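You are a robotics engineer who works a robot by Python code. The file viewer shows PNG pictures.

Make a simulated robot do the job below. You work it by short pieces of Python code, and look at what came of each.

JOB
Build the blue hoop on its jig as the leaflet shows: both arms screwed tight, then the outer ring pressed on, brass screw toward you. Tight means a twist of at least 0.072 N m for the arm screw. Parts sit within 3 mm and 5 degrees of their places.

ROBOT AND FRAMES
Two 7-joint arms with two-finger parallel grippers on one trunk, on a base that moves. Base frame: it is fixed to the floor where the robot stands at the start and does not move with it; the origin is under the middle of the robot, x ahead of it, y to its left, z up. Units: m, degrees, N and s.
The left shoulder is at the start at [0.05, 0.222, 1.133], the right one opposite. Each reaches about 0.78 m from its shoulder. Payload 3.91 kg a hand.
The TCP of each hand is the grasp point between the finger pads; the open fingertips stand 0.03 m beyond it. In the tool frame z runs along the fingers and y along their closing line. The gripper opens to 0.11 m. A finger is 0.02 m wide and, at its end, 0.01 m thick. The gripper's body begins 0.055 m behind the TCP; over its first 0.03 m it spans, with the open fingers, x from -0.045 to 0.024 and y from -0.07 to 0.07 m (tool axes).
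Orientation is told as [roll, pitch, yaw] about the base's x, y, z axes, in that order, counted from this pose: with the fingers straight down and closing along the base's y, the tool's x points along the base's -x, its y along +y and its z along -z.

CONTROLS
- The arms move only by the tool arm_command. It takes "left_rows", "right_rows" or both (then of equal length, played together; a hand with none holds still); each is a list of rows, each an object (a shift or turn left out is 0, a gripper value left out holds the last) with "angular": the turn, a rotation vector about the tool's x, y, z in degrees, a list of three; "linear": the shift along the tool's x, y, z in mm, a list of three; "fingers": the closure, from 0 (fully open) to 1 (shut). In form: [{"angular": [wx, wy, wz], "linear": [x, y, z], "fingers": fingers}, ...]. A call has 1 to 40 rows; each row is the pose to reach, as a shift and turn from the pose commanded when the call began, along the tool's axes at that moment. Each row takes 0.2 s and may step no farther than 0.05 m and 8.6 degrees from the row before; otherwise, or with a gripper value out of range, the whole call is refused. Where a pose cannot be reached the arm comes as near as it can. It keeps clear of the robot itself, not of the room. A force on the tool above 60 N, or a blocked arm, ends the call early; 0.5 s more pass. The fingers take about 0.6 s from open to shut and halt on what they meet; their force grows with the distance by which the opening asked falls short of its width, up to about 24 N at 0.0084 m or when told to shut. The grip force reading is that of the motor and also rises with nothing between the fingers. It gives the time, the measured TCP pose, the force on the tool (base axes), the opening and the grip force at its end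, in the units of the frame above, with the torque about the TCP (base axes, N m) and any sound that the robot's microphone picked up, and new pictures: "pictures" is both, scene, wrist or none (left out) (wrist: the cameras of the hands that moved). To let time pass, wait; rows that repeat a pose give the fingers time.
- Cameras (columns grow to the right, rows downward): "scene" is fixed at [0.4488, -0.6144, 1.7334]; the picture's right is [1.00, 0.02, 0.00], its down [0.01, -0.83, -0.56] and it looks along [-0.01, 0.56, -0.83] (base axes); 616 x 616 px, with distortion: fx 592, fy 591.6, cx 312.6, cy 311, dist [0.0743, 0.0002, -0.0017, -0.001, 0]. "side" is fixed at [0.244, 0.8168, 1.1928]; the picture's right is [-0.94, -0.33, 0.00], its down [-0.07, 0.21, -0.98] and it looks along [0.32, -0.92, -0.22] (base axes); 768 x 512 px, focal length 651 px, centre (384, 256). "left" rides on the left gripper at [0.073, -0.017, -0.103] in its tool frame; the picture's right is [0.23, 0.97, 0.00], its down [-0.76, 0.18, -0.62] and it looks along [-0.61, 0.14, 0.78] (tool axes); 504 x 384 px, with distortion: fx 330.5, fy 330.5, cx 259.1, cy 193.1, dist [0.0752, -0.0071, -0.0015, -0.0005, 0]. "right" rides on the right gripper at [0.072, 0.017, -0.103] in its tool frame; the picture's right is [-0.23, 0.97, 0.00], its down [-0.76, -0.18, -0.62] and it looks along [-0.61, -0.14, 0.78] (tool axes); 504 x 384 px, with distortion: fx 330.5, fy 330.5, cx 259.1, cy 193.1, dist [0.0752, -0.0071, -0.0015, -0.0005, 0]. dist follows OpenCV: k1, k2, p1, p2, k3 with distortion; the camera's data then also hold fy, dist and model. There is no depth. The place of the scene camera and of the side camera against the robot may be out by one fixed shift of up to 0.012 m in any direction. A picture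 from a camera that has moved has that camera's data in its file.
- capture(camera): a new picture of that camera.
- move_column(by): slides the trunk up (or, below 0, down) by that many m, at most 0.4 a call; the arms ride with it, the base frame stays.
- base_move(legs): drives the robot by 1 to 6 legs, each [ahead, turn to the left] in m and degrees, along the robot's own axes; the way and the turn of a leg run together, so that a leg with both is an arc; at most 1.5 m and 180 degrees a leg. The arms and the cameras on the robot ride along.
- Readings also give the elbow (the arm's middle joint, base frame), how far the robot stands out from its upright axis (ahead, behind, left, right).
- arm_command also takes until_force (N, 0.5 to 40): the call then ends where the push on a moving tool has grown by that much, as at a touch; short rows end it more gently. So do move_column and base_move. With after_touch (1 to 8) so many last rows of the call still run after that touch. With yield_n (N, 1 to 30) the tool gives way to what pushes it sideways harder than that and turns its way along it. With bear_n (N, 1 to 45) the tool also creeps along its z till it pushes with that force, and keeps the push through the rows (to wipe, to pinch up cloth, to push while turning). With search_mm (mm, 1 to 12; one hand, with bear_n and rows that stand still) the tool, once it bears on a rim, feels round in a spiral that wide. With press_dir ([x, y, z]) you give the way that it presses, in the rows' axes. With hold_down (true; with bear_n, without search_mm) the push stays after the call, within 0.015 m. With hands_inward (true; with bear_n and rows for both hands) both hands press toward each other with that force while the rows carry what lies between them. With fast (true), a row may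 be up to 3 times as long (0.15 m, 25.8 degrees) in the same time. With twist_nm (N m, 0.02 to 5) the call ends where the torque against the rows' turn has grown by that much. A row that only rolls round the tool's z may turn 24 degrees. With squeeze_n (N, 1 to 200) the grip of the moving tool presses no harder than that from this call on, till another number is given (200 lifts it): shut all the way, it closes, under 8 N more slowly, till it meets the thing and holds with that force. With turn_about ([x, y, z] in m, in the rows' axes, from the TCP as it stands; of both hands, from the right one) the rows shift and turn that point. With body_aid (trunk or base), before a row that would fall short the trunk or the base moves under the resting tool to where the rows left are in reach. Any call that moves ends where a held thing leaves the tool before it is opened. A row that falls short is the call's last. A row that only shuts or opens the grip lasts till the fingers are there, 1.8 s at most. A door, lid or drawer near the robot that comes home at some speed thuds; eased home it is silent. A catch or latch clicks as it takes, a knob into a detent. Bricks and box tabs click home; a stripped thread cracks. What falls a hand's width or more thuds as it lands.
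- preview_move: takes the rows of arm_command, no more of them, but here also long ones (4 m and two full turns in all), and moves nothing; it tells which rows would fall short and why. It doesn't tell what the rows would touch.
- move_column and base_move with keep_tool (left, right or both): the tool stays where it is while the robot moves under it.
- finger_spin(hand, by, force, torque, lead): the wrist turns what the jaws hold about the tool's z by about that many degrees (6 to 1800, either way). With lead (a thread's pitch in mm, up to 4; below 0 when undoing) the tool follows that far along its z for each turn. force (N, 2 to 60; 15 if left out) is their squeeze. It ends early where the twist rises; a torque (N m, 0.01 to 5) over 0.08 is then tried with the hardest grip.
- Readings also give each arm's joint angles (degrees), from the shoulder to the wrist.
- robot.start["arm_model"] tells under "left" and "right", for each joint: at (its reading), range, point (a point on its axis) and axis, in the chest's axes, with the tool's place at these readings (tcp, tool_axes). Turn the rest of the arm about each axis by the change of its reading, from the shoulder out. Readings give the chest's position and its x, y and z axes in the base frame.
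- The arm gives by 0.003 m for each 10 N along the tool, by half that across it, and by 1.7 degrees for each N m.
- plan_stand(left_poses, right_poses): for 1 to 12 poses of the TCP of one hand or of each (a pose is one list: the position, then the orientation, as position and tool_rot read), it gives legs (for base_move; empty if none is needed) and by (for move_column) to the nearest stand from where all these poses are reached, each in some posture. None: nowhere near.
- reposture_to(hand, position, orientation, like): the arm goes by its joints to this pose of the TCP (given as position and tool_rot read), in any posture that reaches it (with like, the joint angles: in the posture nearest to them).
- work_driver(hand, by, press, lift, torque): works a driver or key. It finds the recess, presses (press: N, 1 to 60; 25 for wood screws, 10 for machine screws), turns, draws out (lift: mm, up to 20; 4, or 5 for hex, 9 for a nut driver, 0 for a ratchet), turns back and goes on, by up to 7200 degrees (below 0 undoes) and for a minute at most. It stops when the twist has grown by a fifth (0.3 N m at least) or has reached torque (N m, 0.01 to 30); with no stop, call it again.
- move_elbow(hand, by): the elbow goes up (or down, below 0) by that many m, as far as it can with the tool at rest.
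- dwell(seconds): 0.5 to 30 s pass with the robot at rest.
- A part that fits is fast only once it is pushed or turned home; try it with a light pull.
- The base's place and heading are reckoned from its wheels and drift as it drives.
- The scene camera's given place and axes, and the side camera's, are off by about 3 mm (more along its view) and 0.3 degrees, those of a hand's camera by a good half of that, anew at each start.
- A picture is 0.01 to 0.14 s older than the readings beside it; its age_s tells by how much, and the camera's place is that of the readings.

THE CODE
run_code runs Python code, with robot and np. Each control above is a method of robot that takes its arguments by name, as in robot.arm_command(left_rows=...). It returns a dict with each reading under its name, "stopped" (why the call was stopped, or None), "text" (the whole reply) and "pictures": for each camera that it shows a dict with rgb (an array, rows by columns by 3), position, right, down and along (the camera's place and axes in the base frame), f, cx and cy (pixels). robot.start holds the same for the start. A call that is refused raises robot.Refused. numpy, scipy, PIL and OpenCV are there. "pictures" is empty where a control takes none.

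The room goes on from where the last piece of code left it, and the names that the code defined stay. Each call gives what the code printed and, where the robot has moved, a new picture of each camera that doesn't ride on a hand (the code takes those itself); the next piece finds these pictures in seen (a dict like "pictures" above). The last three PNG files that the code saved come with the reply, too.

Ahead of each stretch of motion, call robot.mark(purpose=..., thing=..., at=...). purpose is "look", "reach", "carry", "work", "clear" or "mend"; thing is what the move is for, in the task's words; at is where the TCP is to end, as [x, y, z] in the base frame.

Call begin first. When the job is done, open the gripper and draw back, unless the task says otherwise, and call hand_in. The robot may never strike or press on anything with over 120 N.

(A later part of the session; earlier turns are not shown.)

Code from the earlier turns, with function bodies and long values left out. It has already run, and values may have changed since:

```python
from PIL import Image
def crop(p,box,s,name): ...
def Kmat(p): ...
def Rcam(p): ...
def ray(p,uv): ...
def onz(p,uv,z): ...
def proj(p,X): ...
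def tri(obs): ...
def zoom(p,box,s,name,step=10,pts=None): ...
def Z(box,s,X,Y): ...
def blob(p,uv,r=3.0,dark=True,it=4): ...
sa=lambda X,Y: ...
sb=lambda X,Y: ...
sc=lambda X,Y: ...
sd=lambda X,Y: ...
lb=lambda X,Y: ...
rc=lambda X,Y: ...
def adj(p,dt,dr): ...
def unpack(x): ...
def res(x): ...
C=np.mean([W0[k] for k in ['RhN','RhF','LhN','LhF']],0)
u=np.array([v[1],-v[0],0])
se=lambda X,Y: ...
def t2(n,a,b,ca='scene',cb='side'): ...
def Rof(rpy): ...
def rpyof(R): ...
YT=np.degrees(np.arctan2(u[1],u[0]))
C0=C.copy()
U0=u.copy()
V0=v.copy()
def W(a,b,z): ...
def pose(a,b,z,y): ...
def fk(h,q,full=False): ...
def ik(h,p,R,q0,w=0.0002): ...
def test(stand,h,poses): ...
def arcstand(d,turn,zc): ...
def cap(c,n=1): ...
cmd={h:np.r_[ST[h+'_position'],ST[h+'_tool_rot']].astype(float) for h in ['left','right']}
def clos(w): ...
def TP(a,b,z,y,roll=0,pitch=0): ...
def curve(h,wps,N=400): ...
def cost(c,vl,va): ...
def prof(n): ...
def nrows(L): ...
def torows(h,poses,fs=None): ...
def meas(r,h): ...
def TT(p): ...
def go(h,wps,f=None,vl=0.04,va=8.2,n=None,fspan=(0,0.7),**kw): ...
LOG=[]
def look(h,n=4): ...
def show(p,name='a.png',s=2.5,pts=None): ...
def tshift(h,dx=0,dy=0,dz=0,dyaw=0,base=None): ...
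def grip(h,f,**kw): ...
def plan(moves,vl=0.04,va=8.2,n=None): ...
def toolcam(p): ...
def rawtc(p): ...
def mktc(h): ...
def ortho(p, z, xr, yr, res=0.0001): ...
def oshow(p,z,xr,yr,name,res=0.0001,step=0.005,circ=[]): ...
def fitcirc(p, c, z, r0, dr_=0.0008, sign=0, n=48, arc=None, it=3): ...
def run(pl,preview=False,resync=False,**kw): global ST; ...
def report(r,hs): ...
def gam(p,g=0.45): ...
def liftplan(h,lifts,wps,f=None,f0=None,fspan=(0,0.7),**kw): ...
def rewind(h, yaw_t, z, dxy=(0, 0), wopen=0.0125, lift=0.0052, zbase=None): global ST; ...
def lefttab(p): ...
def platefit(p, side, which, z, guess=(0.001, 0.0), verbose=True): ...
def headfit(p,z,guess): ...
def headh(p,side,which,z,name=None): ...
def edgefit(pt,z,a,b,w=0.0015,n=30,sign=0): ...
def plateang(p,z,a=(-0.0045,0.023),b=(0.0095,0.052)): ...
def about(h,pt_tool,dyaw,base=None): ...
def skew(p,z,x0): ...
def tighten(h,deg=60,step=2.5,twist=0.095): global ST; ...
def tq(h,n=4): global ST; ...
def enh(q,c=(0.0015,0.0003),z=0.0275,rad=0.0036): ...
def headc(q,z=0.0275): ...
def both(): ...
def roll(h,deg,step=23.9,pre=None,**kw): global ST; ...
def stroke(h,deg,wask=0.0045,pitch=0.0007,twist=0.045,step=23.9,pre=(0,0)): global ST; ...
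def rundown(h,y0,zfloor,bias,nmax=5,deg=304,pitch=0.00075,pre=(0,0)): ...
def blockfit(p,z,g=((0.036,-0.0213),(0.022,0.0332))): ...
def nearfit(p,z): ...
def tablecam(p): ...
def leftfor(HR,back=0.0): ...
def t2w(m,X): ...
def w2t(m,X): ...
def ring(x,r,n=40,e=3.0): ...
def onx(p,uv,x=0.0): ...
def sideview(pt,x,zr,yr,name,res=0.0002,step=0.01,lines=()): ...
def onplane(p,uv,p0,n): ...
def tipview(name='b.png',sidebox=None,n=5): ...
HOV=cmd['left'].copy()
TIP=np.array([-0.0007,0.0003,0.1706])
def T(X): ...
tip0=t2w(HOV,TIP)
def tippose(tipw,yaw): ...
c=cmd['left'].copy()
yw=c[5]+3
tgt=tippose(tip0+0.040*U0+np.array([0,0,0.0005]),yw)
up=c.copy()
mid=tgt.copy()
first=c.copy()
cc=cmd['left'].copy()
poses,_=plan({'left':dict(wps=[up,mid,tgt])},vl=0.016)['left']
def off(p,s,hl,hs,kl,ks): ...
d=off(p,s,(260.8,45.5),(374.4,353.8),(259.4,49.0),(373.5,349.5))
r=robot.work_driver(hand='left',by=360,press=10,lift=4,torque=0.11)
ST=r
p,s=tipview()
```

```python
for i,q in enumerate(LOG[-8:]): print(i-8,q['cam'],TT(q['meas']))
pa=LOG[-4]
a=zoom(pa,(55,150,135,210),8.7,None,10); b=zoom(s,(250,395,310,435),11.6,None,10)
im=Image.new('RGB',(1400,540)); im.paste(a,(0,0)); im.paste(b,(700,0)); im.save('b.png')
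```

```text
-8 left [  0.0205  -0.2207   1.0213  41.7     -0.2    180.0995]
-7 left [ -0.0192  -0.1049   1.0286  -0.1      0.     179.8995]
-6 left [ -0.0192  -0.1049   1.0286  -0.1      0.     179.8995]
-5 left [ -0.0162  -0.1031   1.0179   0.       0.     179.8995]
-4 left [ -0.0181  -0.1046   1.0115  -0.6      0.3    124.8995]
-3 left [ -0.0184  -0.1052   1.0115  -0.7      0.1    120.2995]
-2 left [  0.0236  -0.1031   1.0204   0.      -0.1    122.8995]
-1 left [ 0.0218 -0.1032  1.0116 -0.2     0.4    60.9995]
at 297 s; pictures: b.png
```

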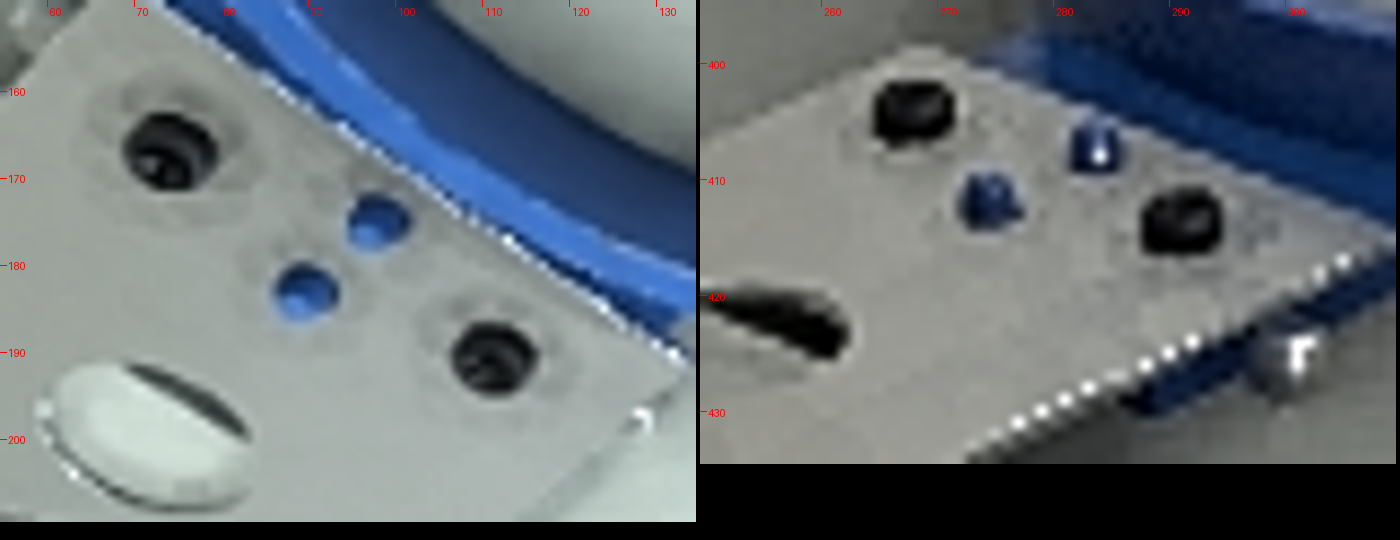

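```python
Hf,e=tri([(pa,(73.2,167.8)),(s,(268.0,402.9))]); print(T(Hf),e)
Hn,e=tri([(pa,(110.6,191.4)),(s,(291.1,412.3))]); print(T(Hn),e)
print(T(onz(pa,(73.2,167.8),0.844)),T(onz(pa,(110.6,191.4),0.8435)))
print(T(onz(pa,(259.5,48.5),0.8435)))
```

```text
[0.0208 0.1041 0.8432] [np.float64(0.1), np.float64(0.1)]
[-0.0189  0.1037  0.8426] [np.float64(0.2), np.float64(0.2)]
[0.0208 0.1033 0.844 ] [-0.0189  0.1027  0.8435]
[-0.0169 -0.1053  0.8435]
at 297 s; pictures: none, as the robot has not moved
```

```python
cmd['left']=meas(ST,'left'); c=cmd['left'].copy(); print(TT(c))
yw=YT+140
tgt=tippose(W(0.0208,0.1045,0.8505),yw)
first=c.copy(); first[2]+=0.006; first[5]+=1
w1=c.copy(); w1[2]=1.040; w1[5]+=8
w2=TP(0.0213,0.0,1.042,0); w2[5]=(c[5]+yw)/2
w3=tgt.copy(); w3[2]=1.040; w3[5]-=6
robot.mark(purpose='reach',thing='left arm, far screw (driver tip over its head)',at=[float(x) for x in tgt[:3]])
cc=cmd['left'].copy(); cmd['left']=first
poses,_=plan({'left':dict(wps=[w1,w2,w3,tgt])},vl=0.035)['left']; cmd['left']=cc
pl={'left':(np.vstack([first,poses]),None)}
for q in pl['left'][0]: print(TT(q))
pr=run(pl,preview=True)
```

```text
[ 0.0218 -0.1032  1.0116 -0.2     0.4    60.9995]
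[ 0.0218 -0.1032  1.0176 -0.2     0.4    61.9995]
[ 0.0218 -0.1016  1.0249 -0.1968  0.3936 64.7853]
[ 0.0217 -0.0906  1.0345 -0.1756  0.3512 71.0532]
[ 0.0216 -0.0704  1.0397 -0.1365  0.273  78.7137]
[ 0.0215 -0.0463  1.0411 -0.09    0.1799 86.374 ]
[ 0.0214 -0.0214  1.0414 -0.0501  0.1002 94.0344]
[  0.0214   0.0031   1.0415  -0.0222   0.0444 101.6952]
[  0.0214   0.0274   1.0414  -0.0056   0.0113 109.3561]
[  0.0214   0.0514   1.041   -0.       0.     117.017 ]
[  0.0215   0.0742   1.0395   0.       0.     124.678 ]
[  0.0215   0.0935   1.0346   0.       0.     132.339 ]
[  0.0215   0.1031   1.0265   0.       0.     137.9106]
[  0.0215   0.1043   1.0211   0.       0.     140.    ]
13 rows; every row is in reach
at 297 s; pictures: scene, side
```

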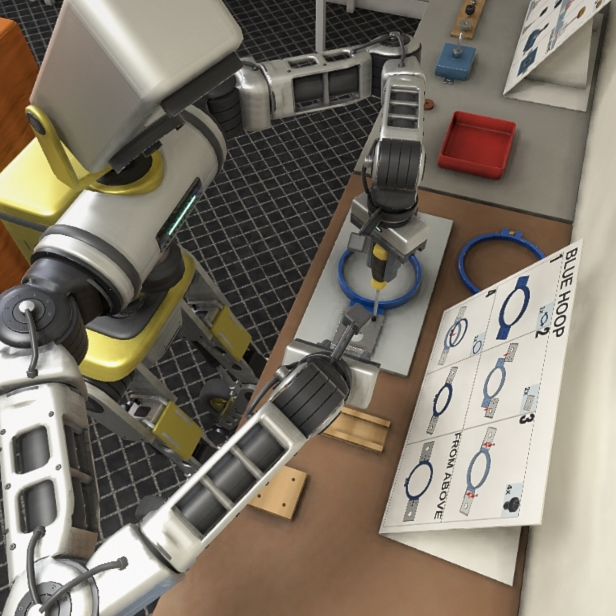

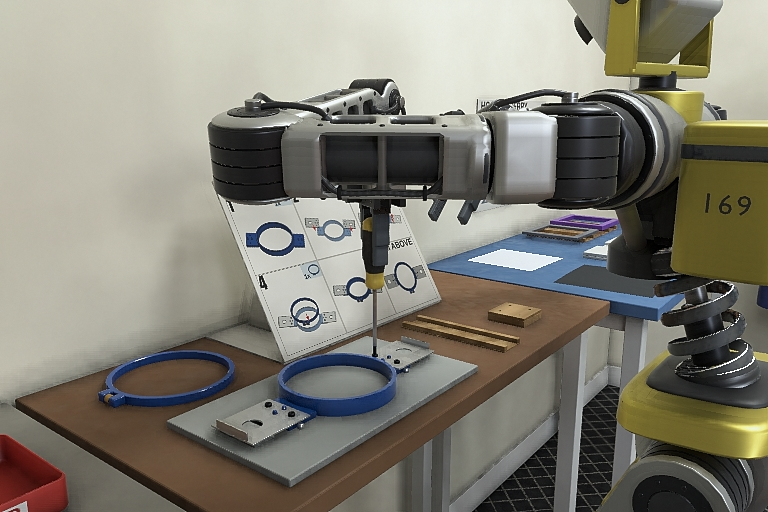

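```python
r=run(pl)
p,s=tipview()
```

```text
left at [  0.0206   0.1058   1.0202   0.2      0.2    139.9995] err mm [-0.4  1.7 -0.9] F [-0.6, -0.1, -0.4] Tq [-0.04, 0.01, -0.02] w 0.029 g 24.7 q [87.2, 78.0, -74.6, 117.3, -84.4, 101.4, 0.8]
t 300.2 | left joints allow a turn about the tool's z of: [170.0, -170.0]
at 300 s; pictures: scene, side, b.png
```

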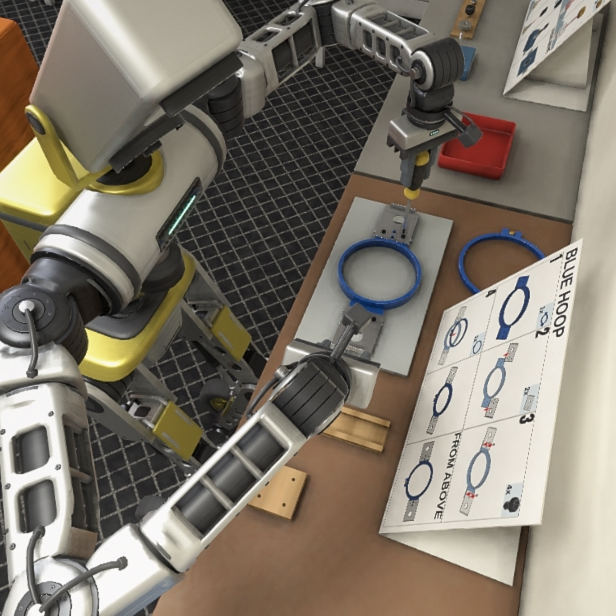

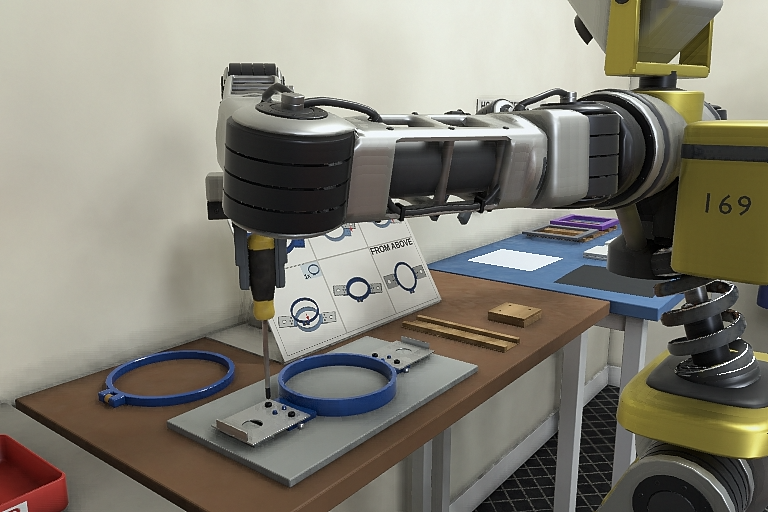

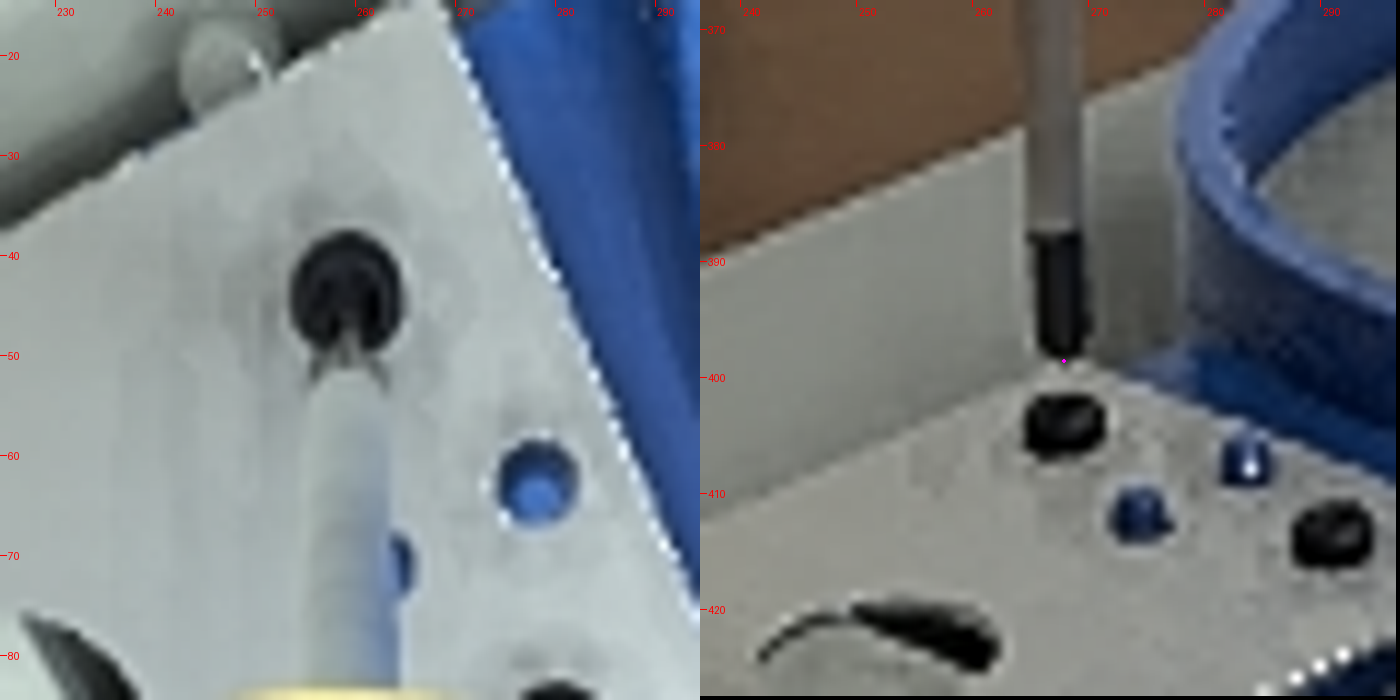

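```python
d=off(p,s,(259.2,43.6),(268.0,402.9),(259.3,49.3),(267.8,398.4))
print(np.hypot(d[0],d[1]))
print(T(onz(p,(259.2,43.6),0.8438)), T(onz(p,(259.3,49.3),0.8496)))
```

```text
head [0.0222 0.1041 0.8427] [np.float64(0.8), np.float64(0.8)] tip [0.0204 0.1053 0.8497] [np.float64(0.5), np.float64(0.5)] head-tip mm [ 1.8439 -1.2162 -6.9224] tip tool [-0.0005 -0.0001  0.1705]
0.0022088451477396587
[0.023  0.1046 0.8438] [0.0207 0.1057 0.8496]
at 300 s; pictures: none, as the robot has not moved
```

```python
tgt=cmd['left'].copy(); tgt[:3]+=0.0016*U0-0.0008*V0+np.array([0,0,-0.0008])
robot.mark(purpose='reach',thing='left arm, far screw (driver tip over its head)',at=[float(x) for x in tgt[:3]])
r=go('left',[tgt],n=1)
p,s=tipview()
```

```text
left at [  0.0226   0.1044   1.0201   0.3      0.2    139.8995] err mm [-0.2  1.1 -0.2] F [0.7, -0.1, -0.6] Tq [0.03, 0.03, 0.01] w 0.029 g 23.6 q [87.1, 77.6, -74.6, 116.9, -84.5, 101.4, 0.8]
t 300.9 | left joints allow a turn about the tool's z of: [170.0, -170.0]
at 301 s; pictures: scene, side, b.png
```

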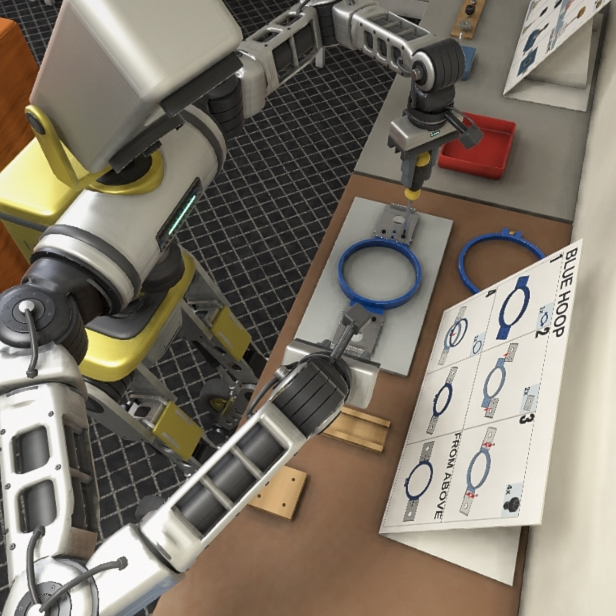

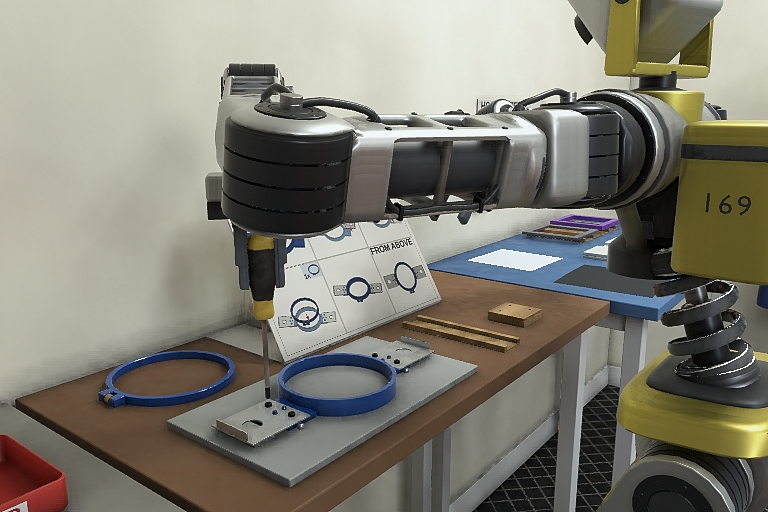

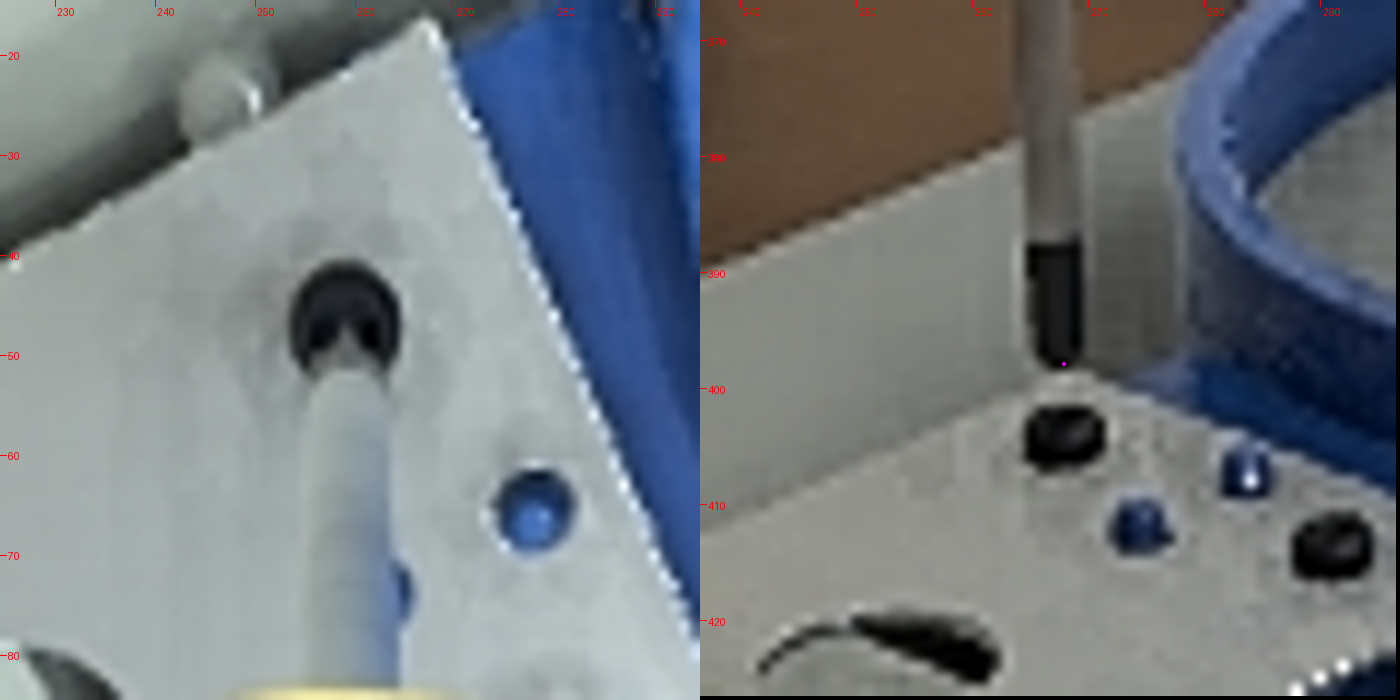

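```python
robot.mark(purpose='work',thing='left arm, far screw: tighten with the screwdriver',at=[float(x) for x in cmd['left'][:3]-[0,0,0.009]])
r=robot.work_driver(hand='left',by=110,press=10,lift=4,torque=0.10); ST=r
print(r['text'])
print(TT(meas(r,'left')))
p,s=tipview()
show(p,'a.png',2)
```

```text
t: 331.9
left_position: [0.6129, 0.1734, 1.014]
left_tool_rot: [0.0, 0.6, 101.7]
left_force: [-0.3, 0.1, -0.4]
left_wrist_torque: [-0.02, -0.03, -0.02]
left_width: 0.0289
left_gripper_force: 23.8
left_joint angles: [75.3, 77.8, -62.8, 118.0, -86.6, 102.1, -18.6]
left_elbow: [0.4506, 0.4076, 1.1404]
right_position: [0.4786, -0.2166, 1.0406]
right_tool_rot: [-0.2, 45.1, -108.9]
right_force: [0.0, 0.2, -0.1]
right_wrist_torque: [0.0, 0.03, -0.02]
right_width: 0.0457
right_gripper_force: 0.0
right_joint angles: [80.3, 54.9, -73.6, 121.3, -69.5, 59.7, -29.5]
right_elbow: [0.2244, -0.5364, 1.1232]
trunk travel left (down, up): [-0.392, 0.091]
robot x, y, heading: [0.1544, -0.0251, -19.9]
stands out: [0.437, 0.293, 0.575, 0.519]
chest position: [0.1578, -0.0265, 1.1495]
chest axes: [[0.9399, -0.3414, 0.0], [0.3414, 0.9399, 0.0], [0.0001, 0.0, 1.0]]
turned: 108.0
[  0.0216   0.1052   1.014    0.       0.6    120.5995]
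at 332 s; pictures: scene, side, b.png, a.png
```

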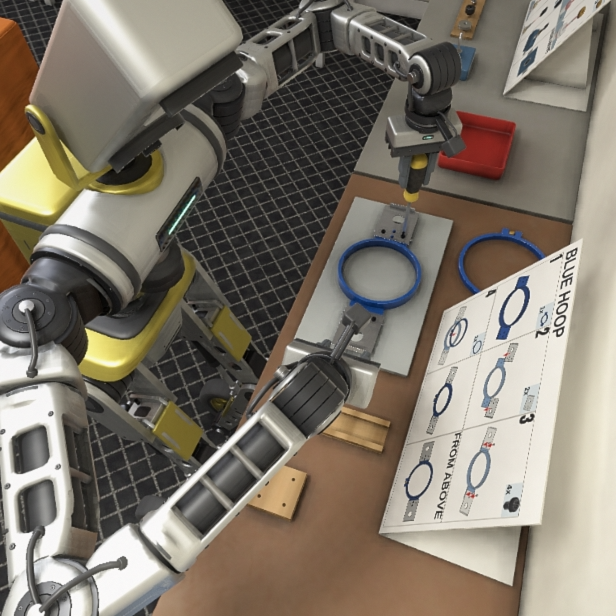

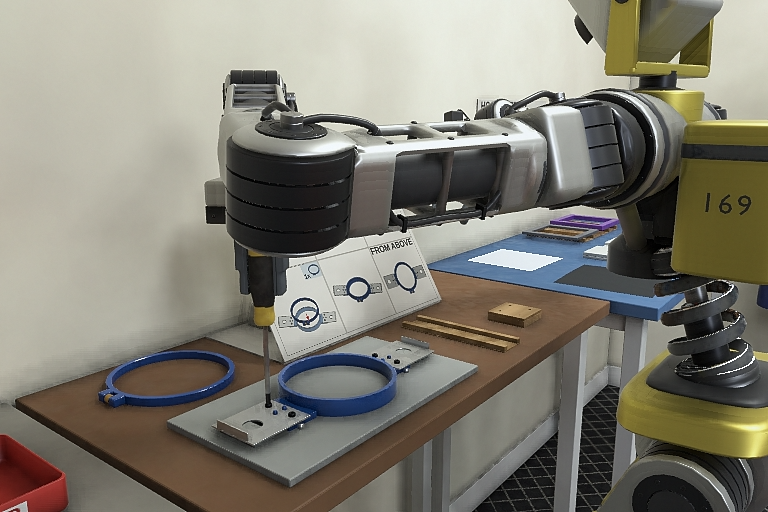

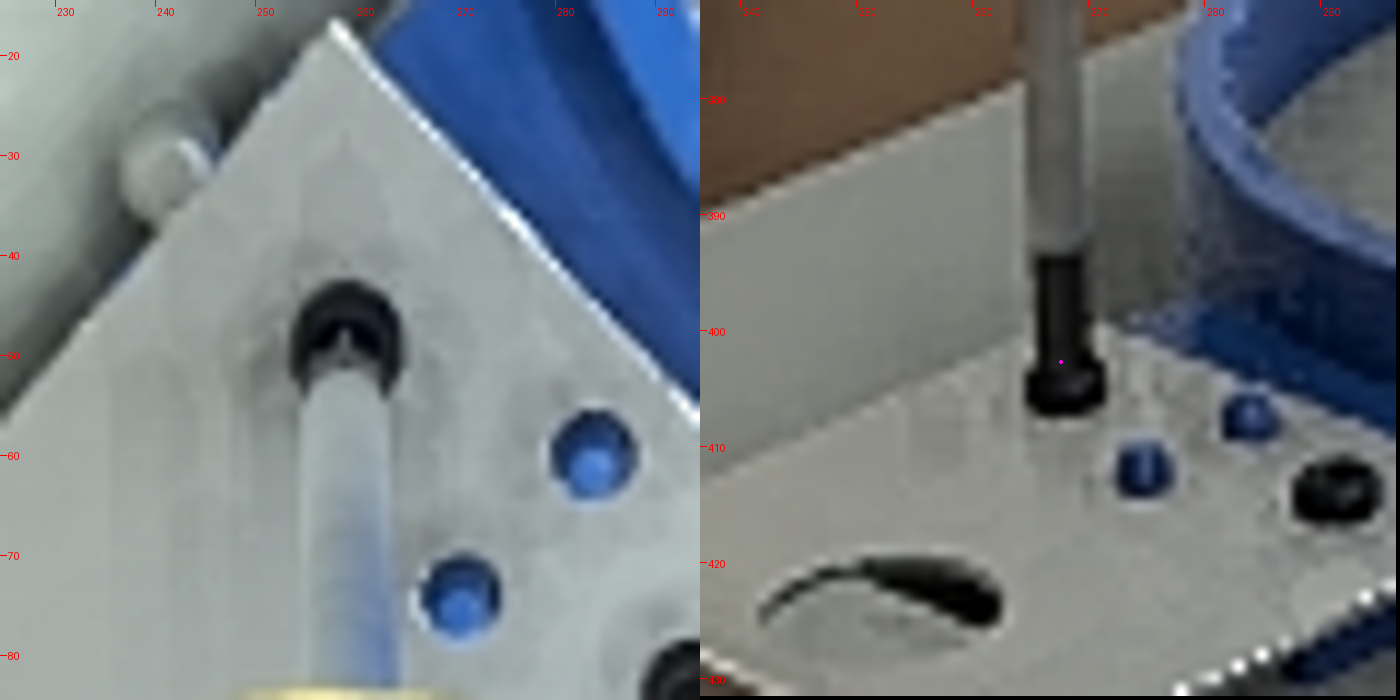

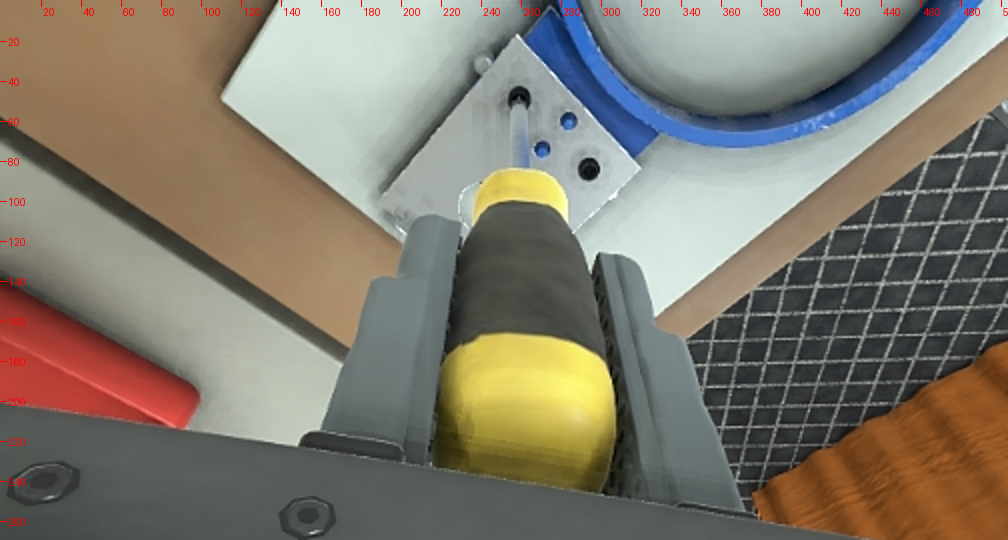

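```python
cmd['left']=meas(ST,'left'); y0=cmd['left'][5]
robot.mark(purpose='work',thing='left arm, far screw: tighten with the screwdriver',at=[float(x) for x in cmd['left'][:3]-[0,0,0.002]])
rows=[{'angular':[0,0,0]}]*2+[{'angular':[0,0,3.6*(i+1)]} for i in range(38)]
r=robot.arm_command(left_rows=rows,bear_n=10,twist_nm=0.10); ST=r
print(r['text'])
print(TT(meas(r,'left')), y0-meas(r,'left')[5])
p,s=tipview()
show(p,'a.png',2)
```

```text
t: 340.6
left_position: [0.61, 0.1754, 1.0112]
left_tool_rot: [-0.5, -0.4, -10.5]
left_force: [-0.1, 0.5, -0.3]
left_wrist_torque: [0.02, -0.01, 0.01]
left_width: 0.0289
left_gripper_force: 23.9
left_joint angles: [71.4, 77.8, -58.8, 118.4, -87.1, 102.7, -130.6]
left_elbow: [0.4524, 0.4093, 1.1327]
right_position: [0.4784, -0.2167, 1.0407]
right_tool_rot: [-0.2, 45.1, -109.0]
right_force: [1.0, -0.9, -0.5]
right_wrist_torque: [0.02, -0.01, 0.0]
right_width: 0.0457
right_gripper_force: 0.1
right_joint angles: [80.3, 54.9, -73.6, 121.3, -69.5, 59.7, -29.5]
right_elbow: [0.2244, -0.5364, 1.1232]
left joints allow a turn about the tool's z of: [40.0, -300.0]
trunk travel left (down, up): [-0.392, 0.09]
robot x, y, heading: [0.1544, -0.0251, -19.9]
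stands out: [0.425, 0.293, 0.576, 0.519]
chest position: [0.1577, -0.0266, 1.1494]
chest axes: [[0.9399, -0.3414, 0.0001], [0.3414, 0.9399, 0.0], [-0.0001, 0.0, 1.0]]
stopped in row 34 (left hand): the torque grew by the amount asked; the commanded pose is now the measured one
[ 0.0182  0.1062  1.0112 -0.5    -0.4     8.3995] 112.2
at 341 s; pictures: scene, side, b.png, a.png
```

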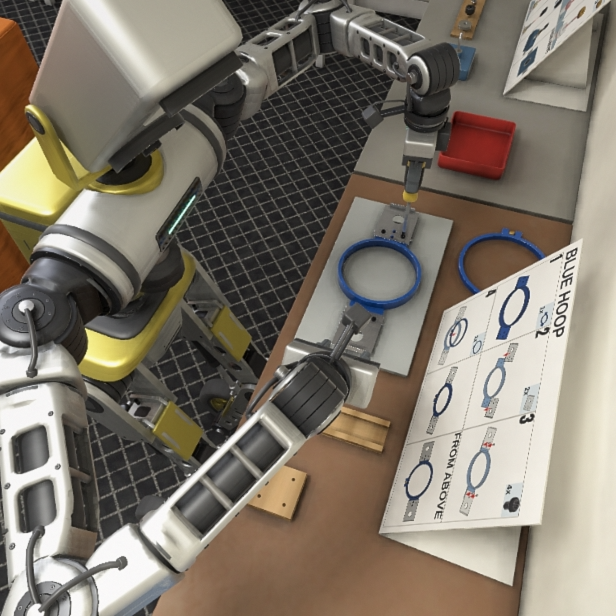

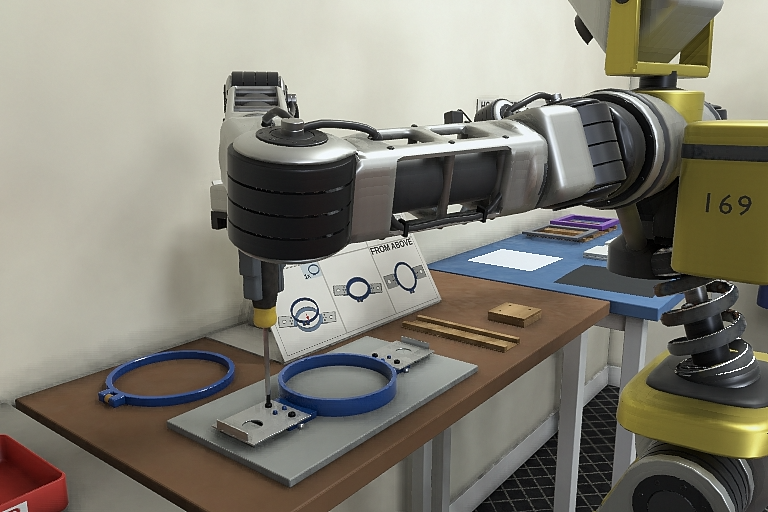

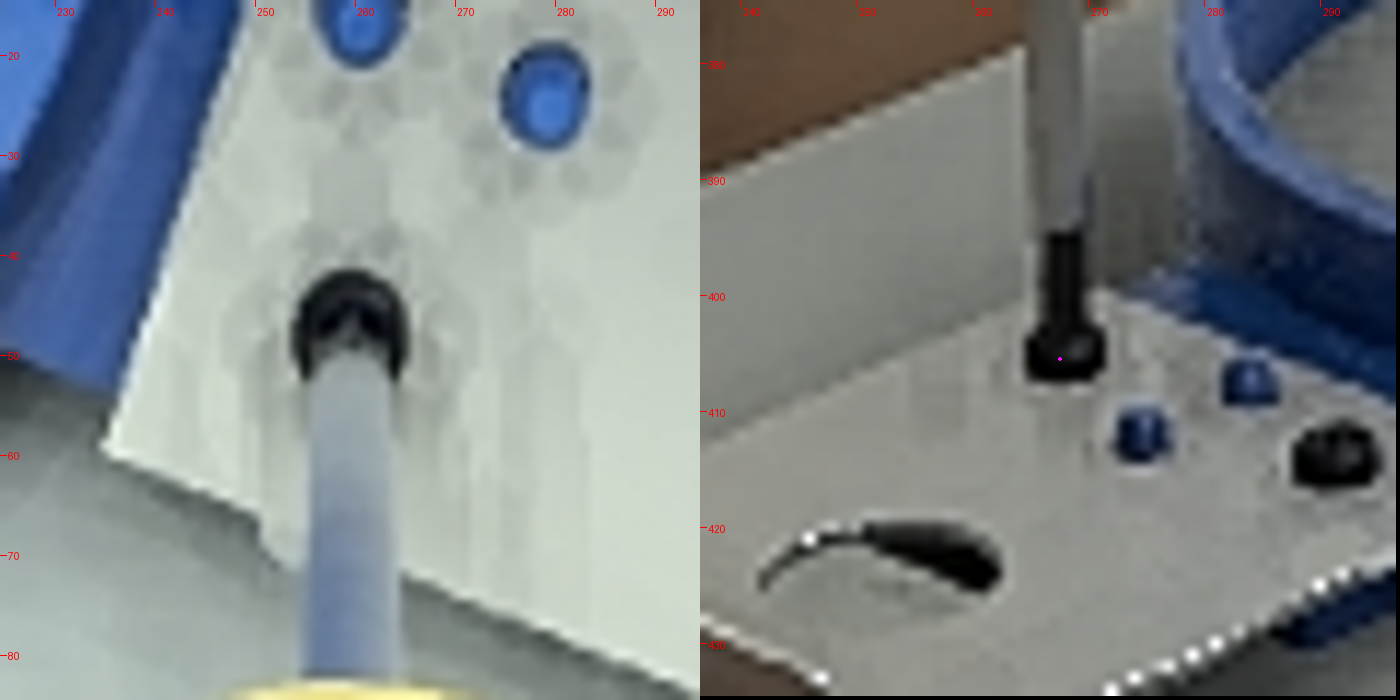

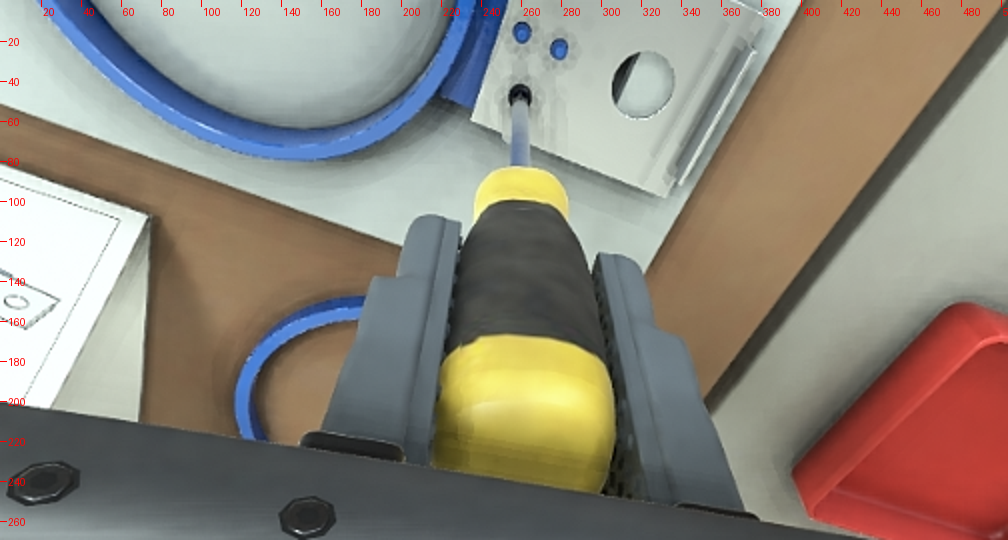

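```python
rc=robot.capture(camera='left'); print([k for k in rc if k!='pictures'])
cmd['left']=meas(ST,'left'); y0=cmd['left'][5]
robot.mark(purpose='work',thing='left arm, far screw: measure its twist with the screwdriver',at=[float(x) for x in cmd['left'][:3]])
rows=[{'angular':[0,0,0]}]*1+[{'angular':[0,0,1.2*(i+1)]} for i in range(24)]
r=robot.arm_command(left_rows=rows,bear_n=10,twist_nm=0.10); ST=r
print(r['text'].split('\n')[-1], r['left_wrist_torque'], r['left_force'])
print(TT(meas(r,'left')), y0-meas(r,'left')[5])
tv=tq('left',2)
```

```text
['stopped', 'text', 'taken']
stopped in row 6 (left hand): the torque grew by the amount asked; the commanded pose is now the measured one [0.05, -0.02, 0.02] [-0.2, 0.6, -0.1]
[ 0.0178  0.1059  1.0112 -0.3    -0.5     3.8995] 4.5
tz [0.   0.02] mean [ 0.015 -0.015  0.01  24.05  -0.12  -0.175 -0.165]
at 344 s; pictures: scene, side
```

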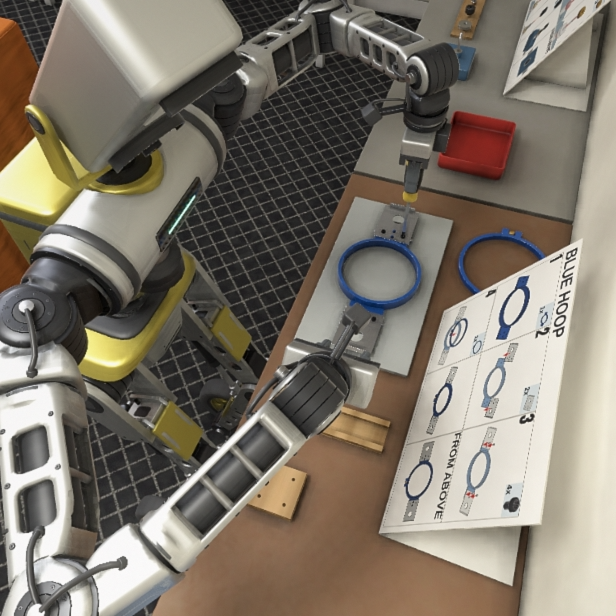

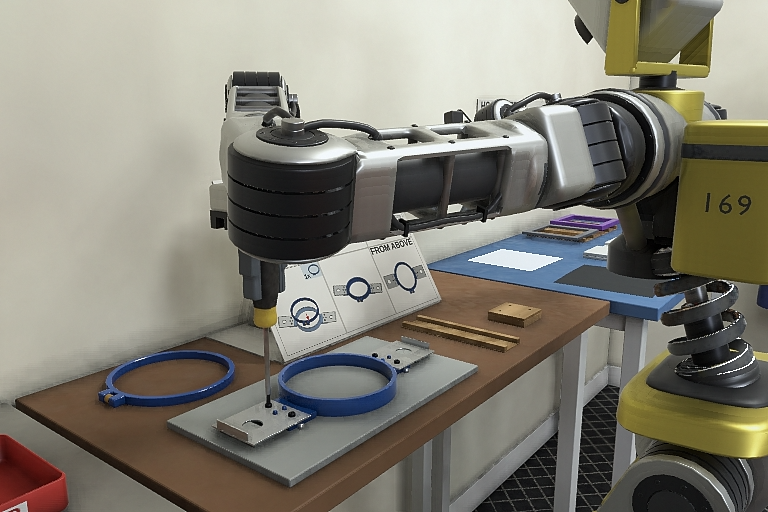

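```python
pa=LOG[-2]; print(TT(pa['meas']))
A=T(onz(pa,(259.2,48.8),0.8432)); B=T(onz(pa,(294.5,84.2),0.8432)); print(A,B,B-A)
cmd['left']=meas(ST,'left'); c=cmd['left'].copy(); print(T(t2w(c,TIP)),T(t2w(pa['meas'],TIP)))
far=np.array([0.0217,0.1045]); near=far+(B-A)[:2]; print(near)
assert abs(np.linalg.norm(B-A)-0.04)<0.0015
yw=YT+100
tgt=tippose(W(near[0],near[1],0.8495),yw)
first=c.copy(); first[2]+=0.006; first[5]+=1
w1=c.copy(); w1[2]=1.026; w1[5]+=12
w2=tgt.copy(); w2[2]=1.026; w2[5]-=12
robot.mark(purpose='reach',thing='left arm, near screw (driver tip over its head)',at=[float(x) for x in tgt[:3]])
cc=cmd['left'].copy(); cmd['left']=first
poses,_=plan({'left':dict(wps=[w1,w2,tgt])},vl=0.03)['left']; cmd['left']=cc
r=run({'left':(np.vstack([first,poses]),None)})
p,s=tipview()
```

```text
[  0.0216   0.1052   1.014    0.       0.6    120.5995]
[0.0209 0.1037 0.8432] [-0.0193  0.1032  0.8432] [-0.0402 -0.0005  0.    ]
[0.0201 0.1054 0.8406] [0.0218 0.1042 0.8434]
[-0.0185  0.104 ]
left at [-0.0156  0.1042  1.0201  0.      0.     99.8995] err mm [ 2.6 -0.1  0. ] F [0.9, -0.3, -0.9] Tq [0.04, 0.0, 0.0] w 0.0289 g 24.7 q [69.7, 83.0, -55.5, 125.7, -83.4, 103.1, -36.3]
t 347.6 | left joints allow a turn about the tool's z of: [130.0, -200.0]
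at 348 s; pictures: scene, side, b.png
```

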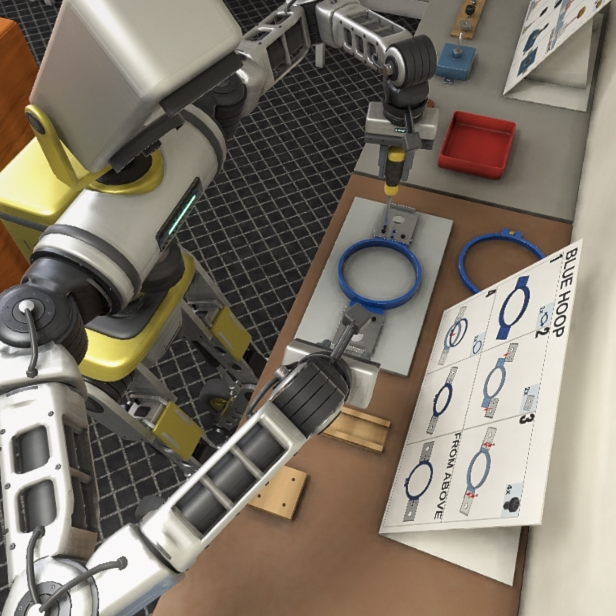

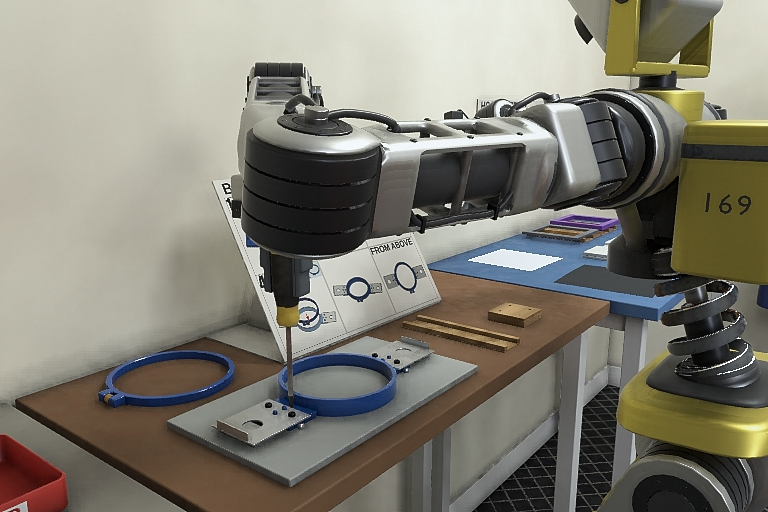

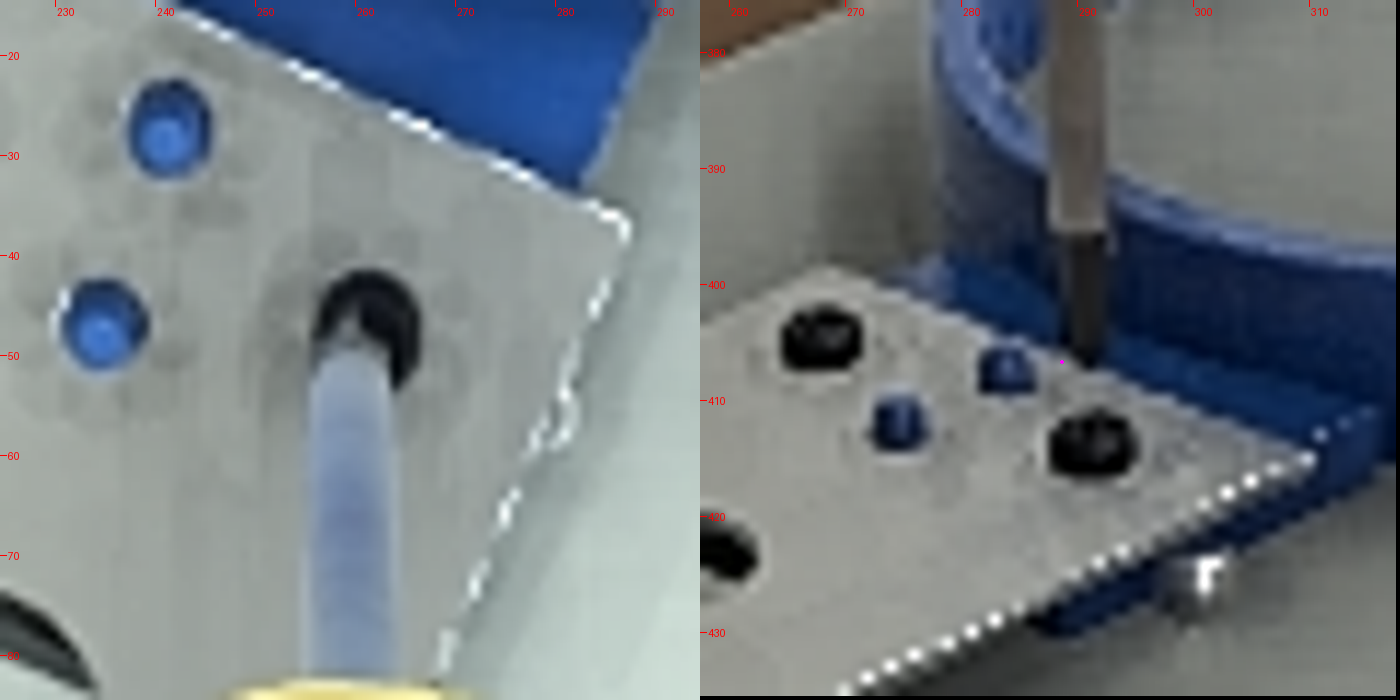

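```python
d=off(p,s,(261.2,47.0),(291.2,412.3),(259.7,47.9),(290.6,407.0))
print(np.hypot(d[0],d[1]))
```

```text
head [-0.0195  0.1038  0.8428] [np.float64(0.4), np.float64(0.4)] tip [-0.018   0.1033  0.849 ] [np.float64(0.2), np.float64(0.2)] head-tip mm [-1.4345  0.5298 -6.1374] tip tool [0.0005 0.0025 0.1711]
0.001529241960247084
at 348 s; pictures: none, as the robot has not moved
```

```python
robot.mark(purpose='work',thing='left arm, near screw: tighten with the screwdriver',at=[float(x) for x in cmd['left'][:3]-[0,0,0.009]])
r=robot.work_driver(hand='left',by=360,press=10,lift=4,torque=0.11); ST=r
print(r['text'])
print(TT(meas(r,'left')))
p,s=tipview()
show(p,'a.png',2)
```

```text
t: 372.1
left_position: [0.5745, 0.1863, 1.0114]
left_tool_rot: [-0.2, -0.2, 97.3]
left_force: [0.1, 0.1, -1.0]
left_wrist_torque: [0.07, -0.03, 0.03]
left_width: 0.0289
left_gripper_force: 23.9
left_joint angles: [63.2, 83.4, -50.4, 126.5, -84.9, 102.3, -20.3]
left_elbow: [0.4251, 0.4265, 1.1388]
right_position: [0.4784, -0.2167, 1.0405]
right_tool_rot: [-0.2, 45.1, -109.0]
right_force: [0.5, -1.1, 0.3]
right_wrist_torque: [-0.02, 0.03, 0.02]
right_width: 0.0457
right_gripper_force: 0.0
right_joint angles: [80.3, 54.9, -73.6, 121.3, -69.5, 59.7, -29.5]
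right_elbow: [0.2244, -0.5364, 1.1232]
trunk travel left (down, up): [-0.392, 0.09]
robot x, y, heading: [0.1545, -0.0251, -19.9]
stands out: [0.425, 0.293, 0.581, 0.519]
chest position: [0.1577, -0.0266, 1.1493]
chest axes: [[0.9399, -0.3414, 0.0001], [0.3414, 0.9399, 0.0001], [-0.0001, 0.0, 1.0]]
turned: 4.0
stopped: the twist has grown
[ -0.019    0.105    1.0114  -0.2     -0.2    116.1995]
at 372 s; pictures: scene, side, b.png, a.png
```

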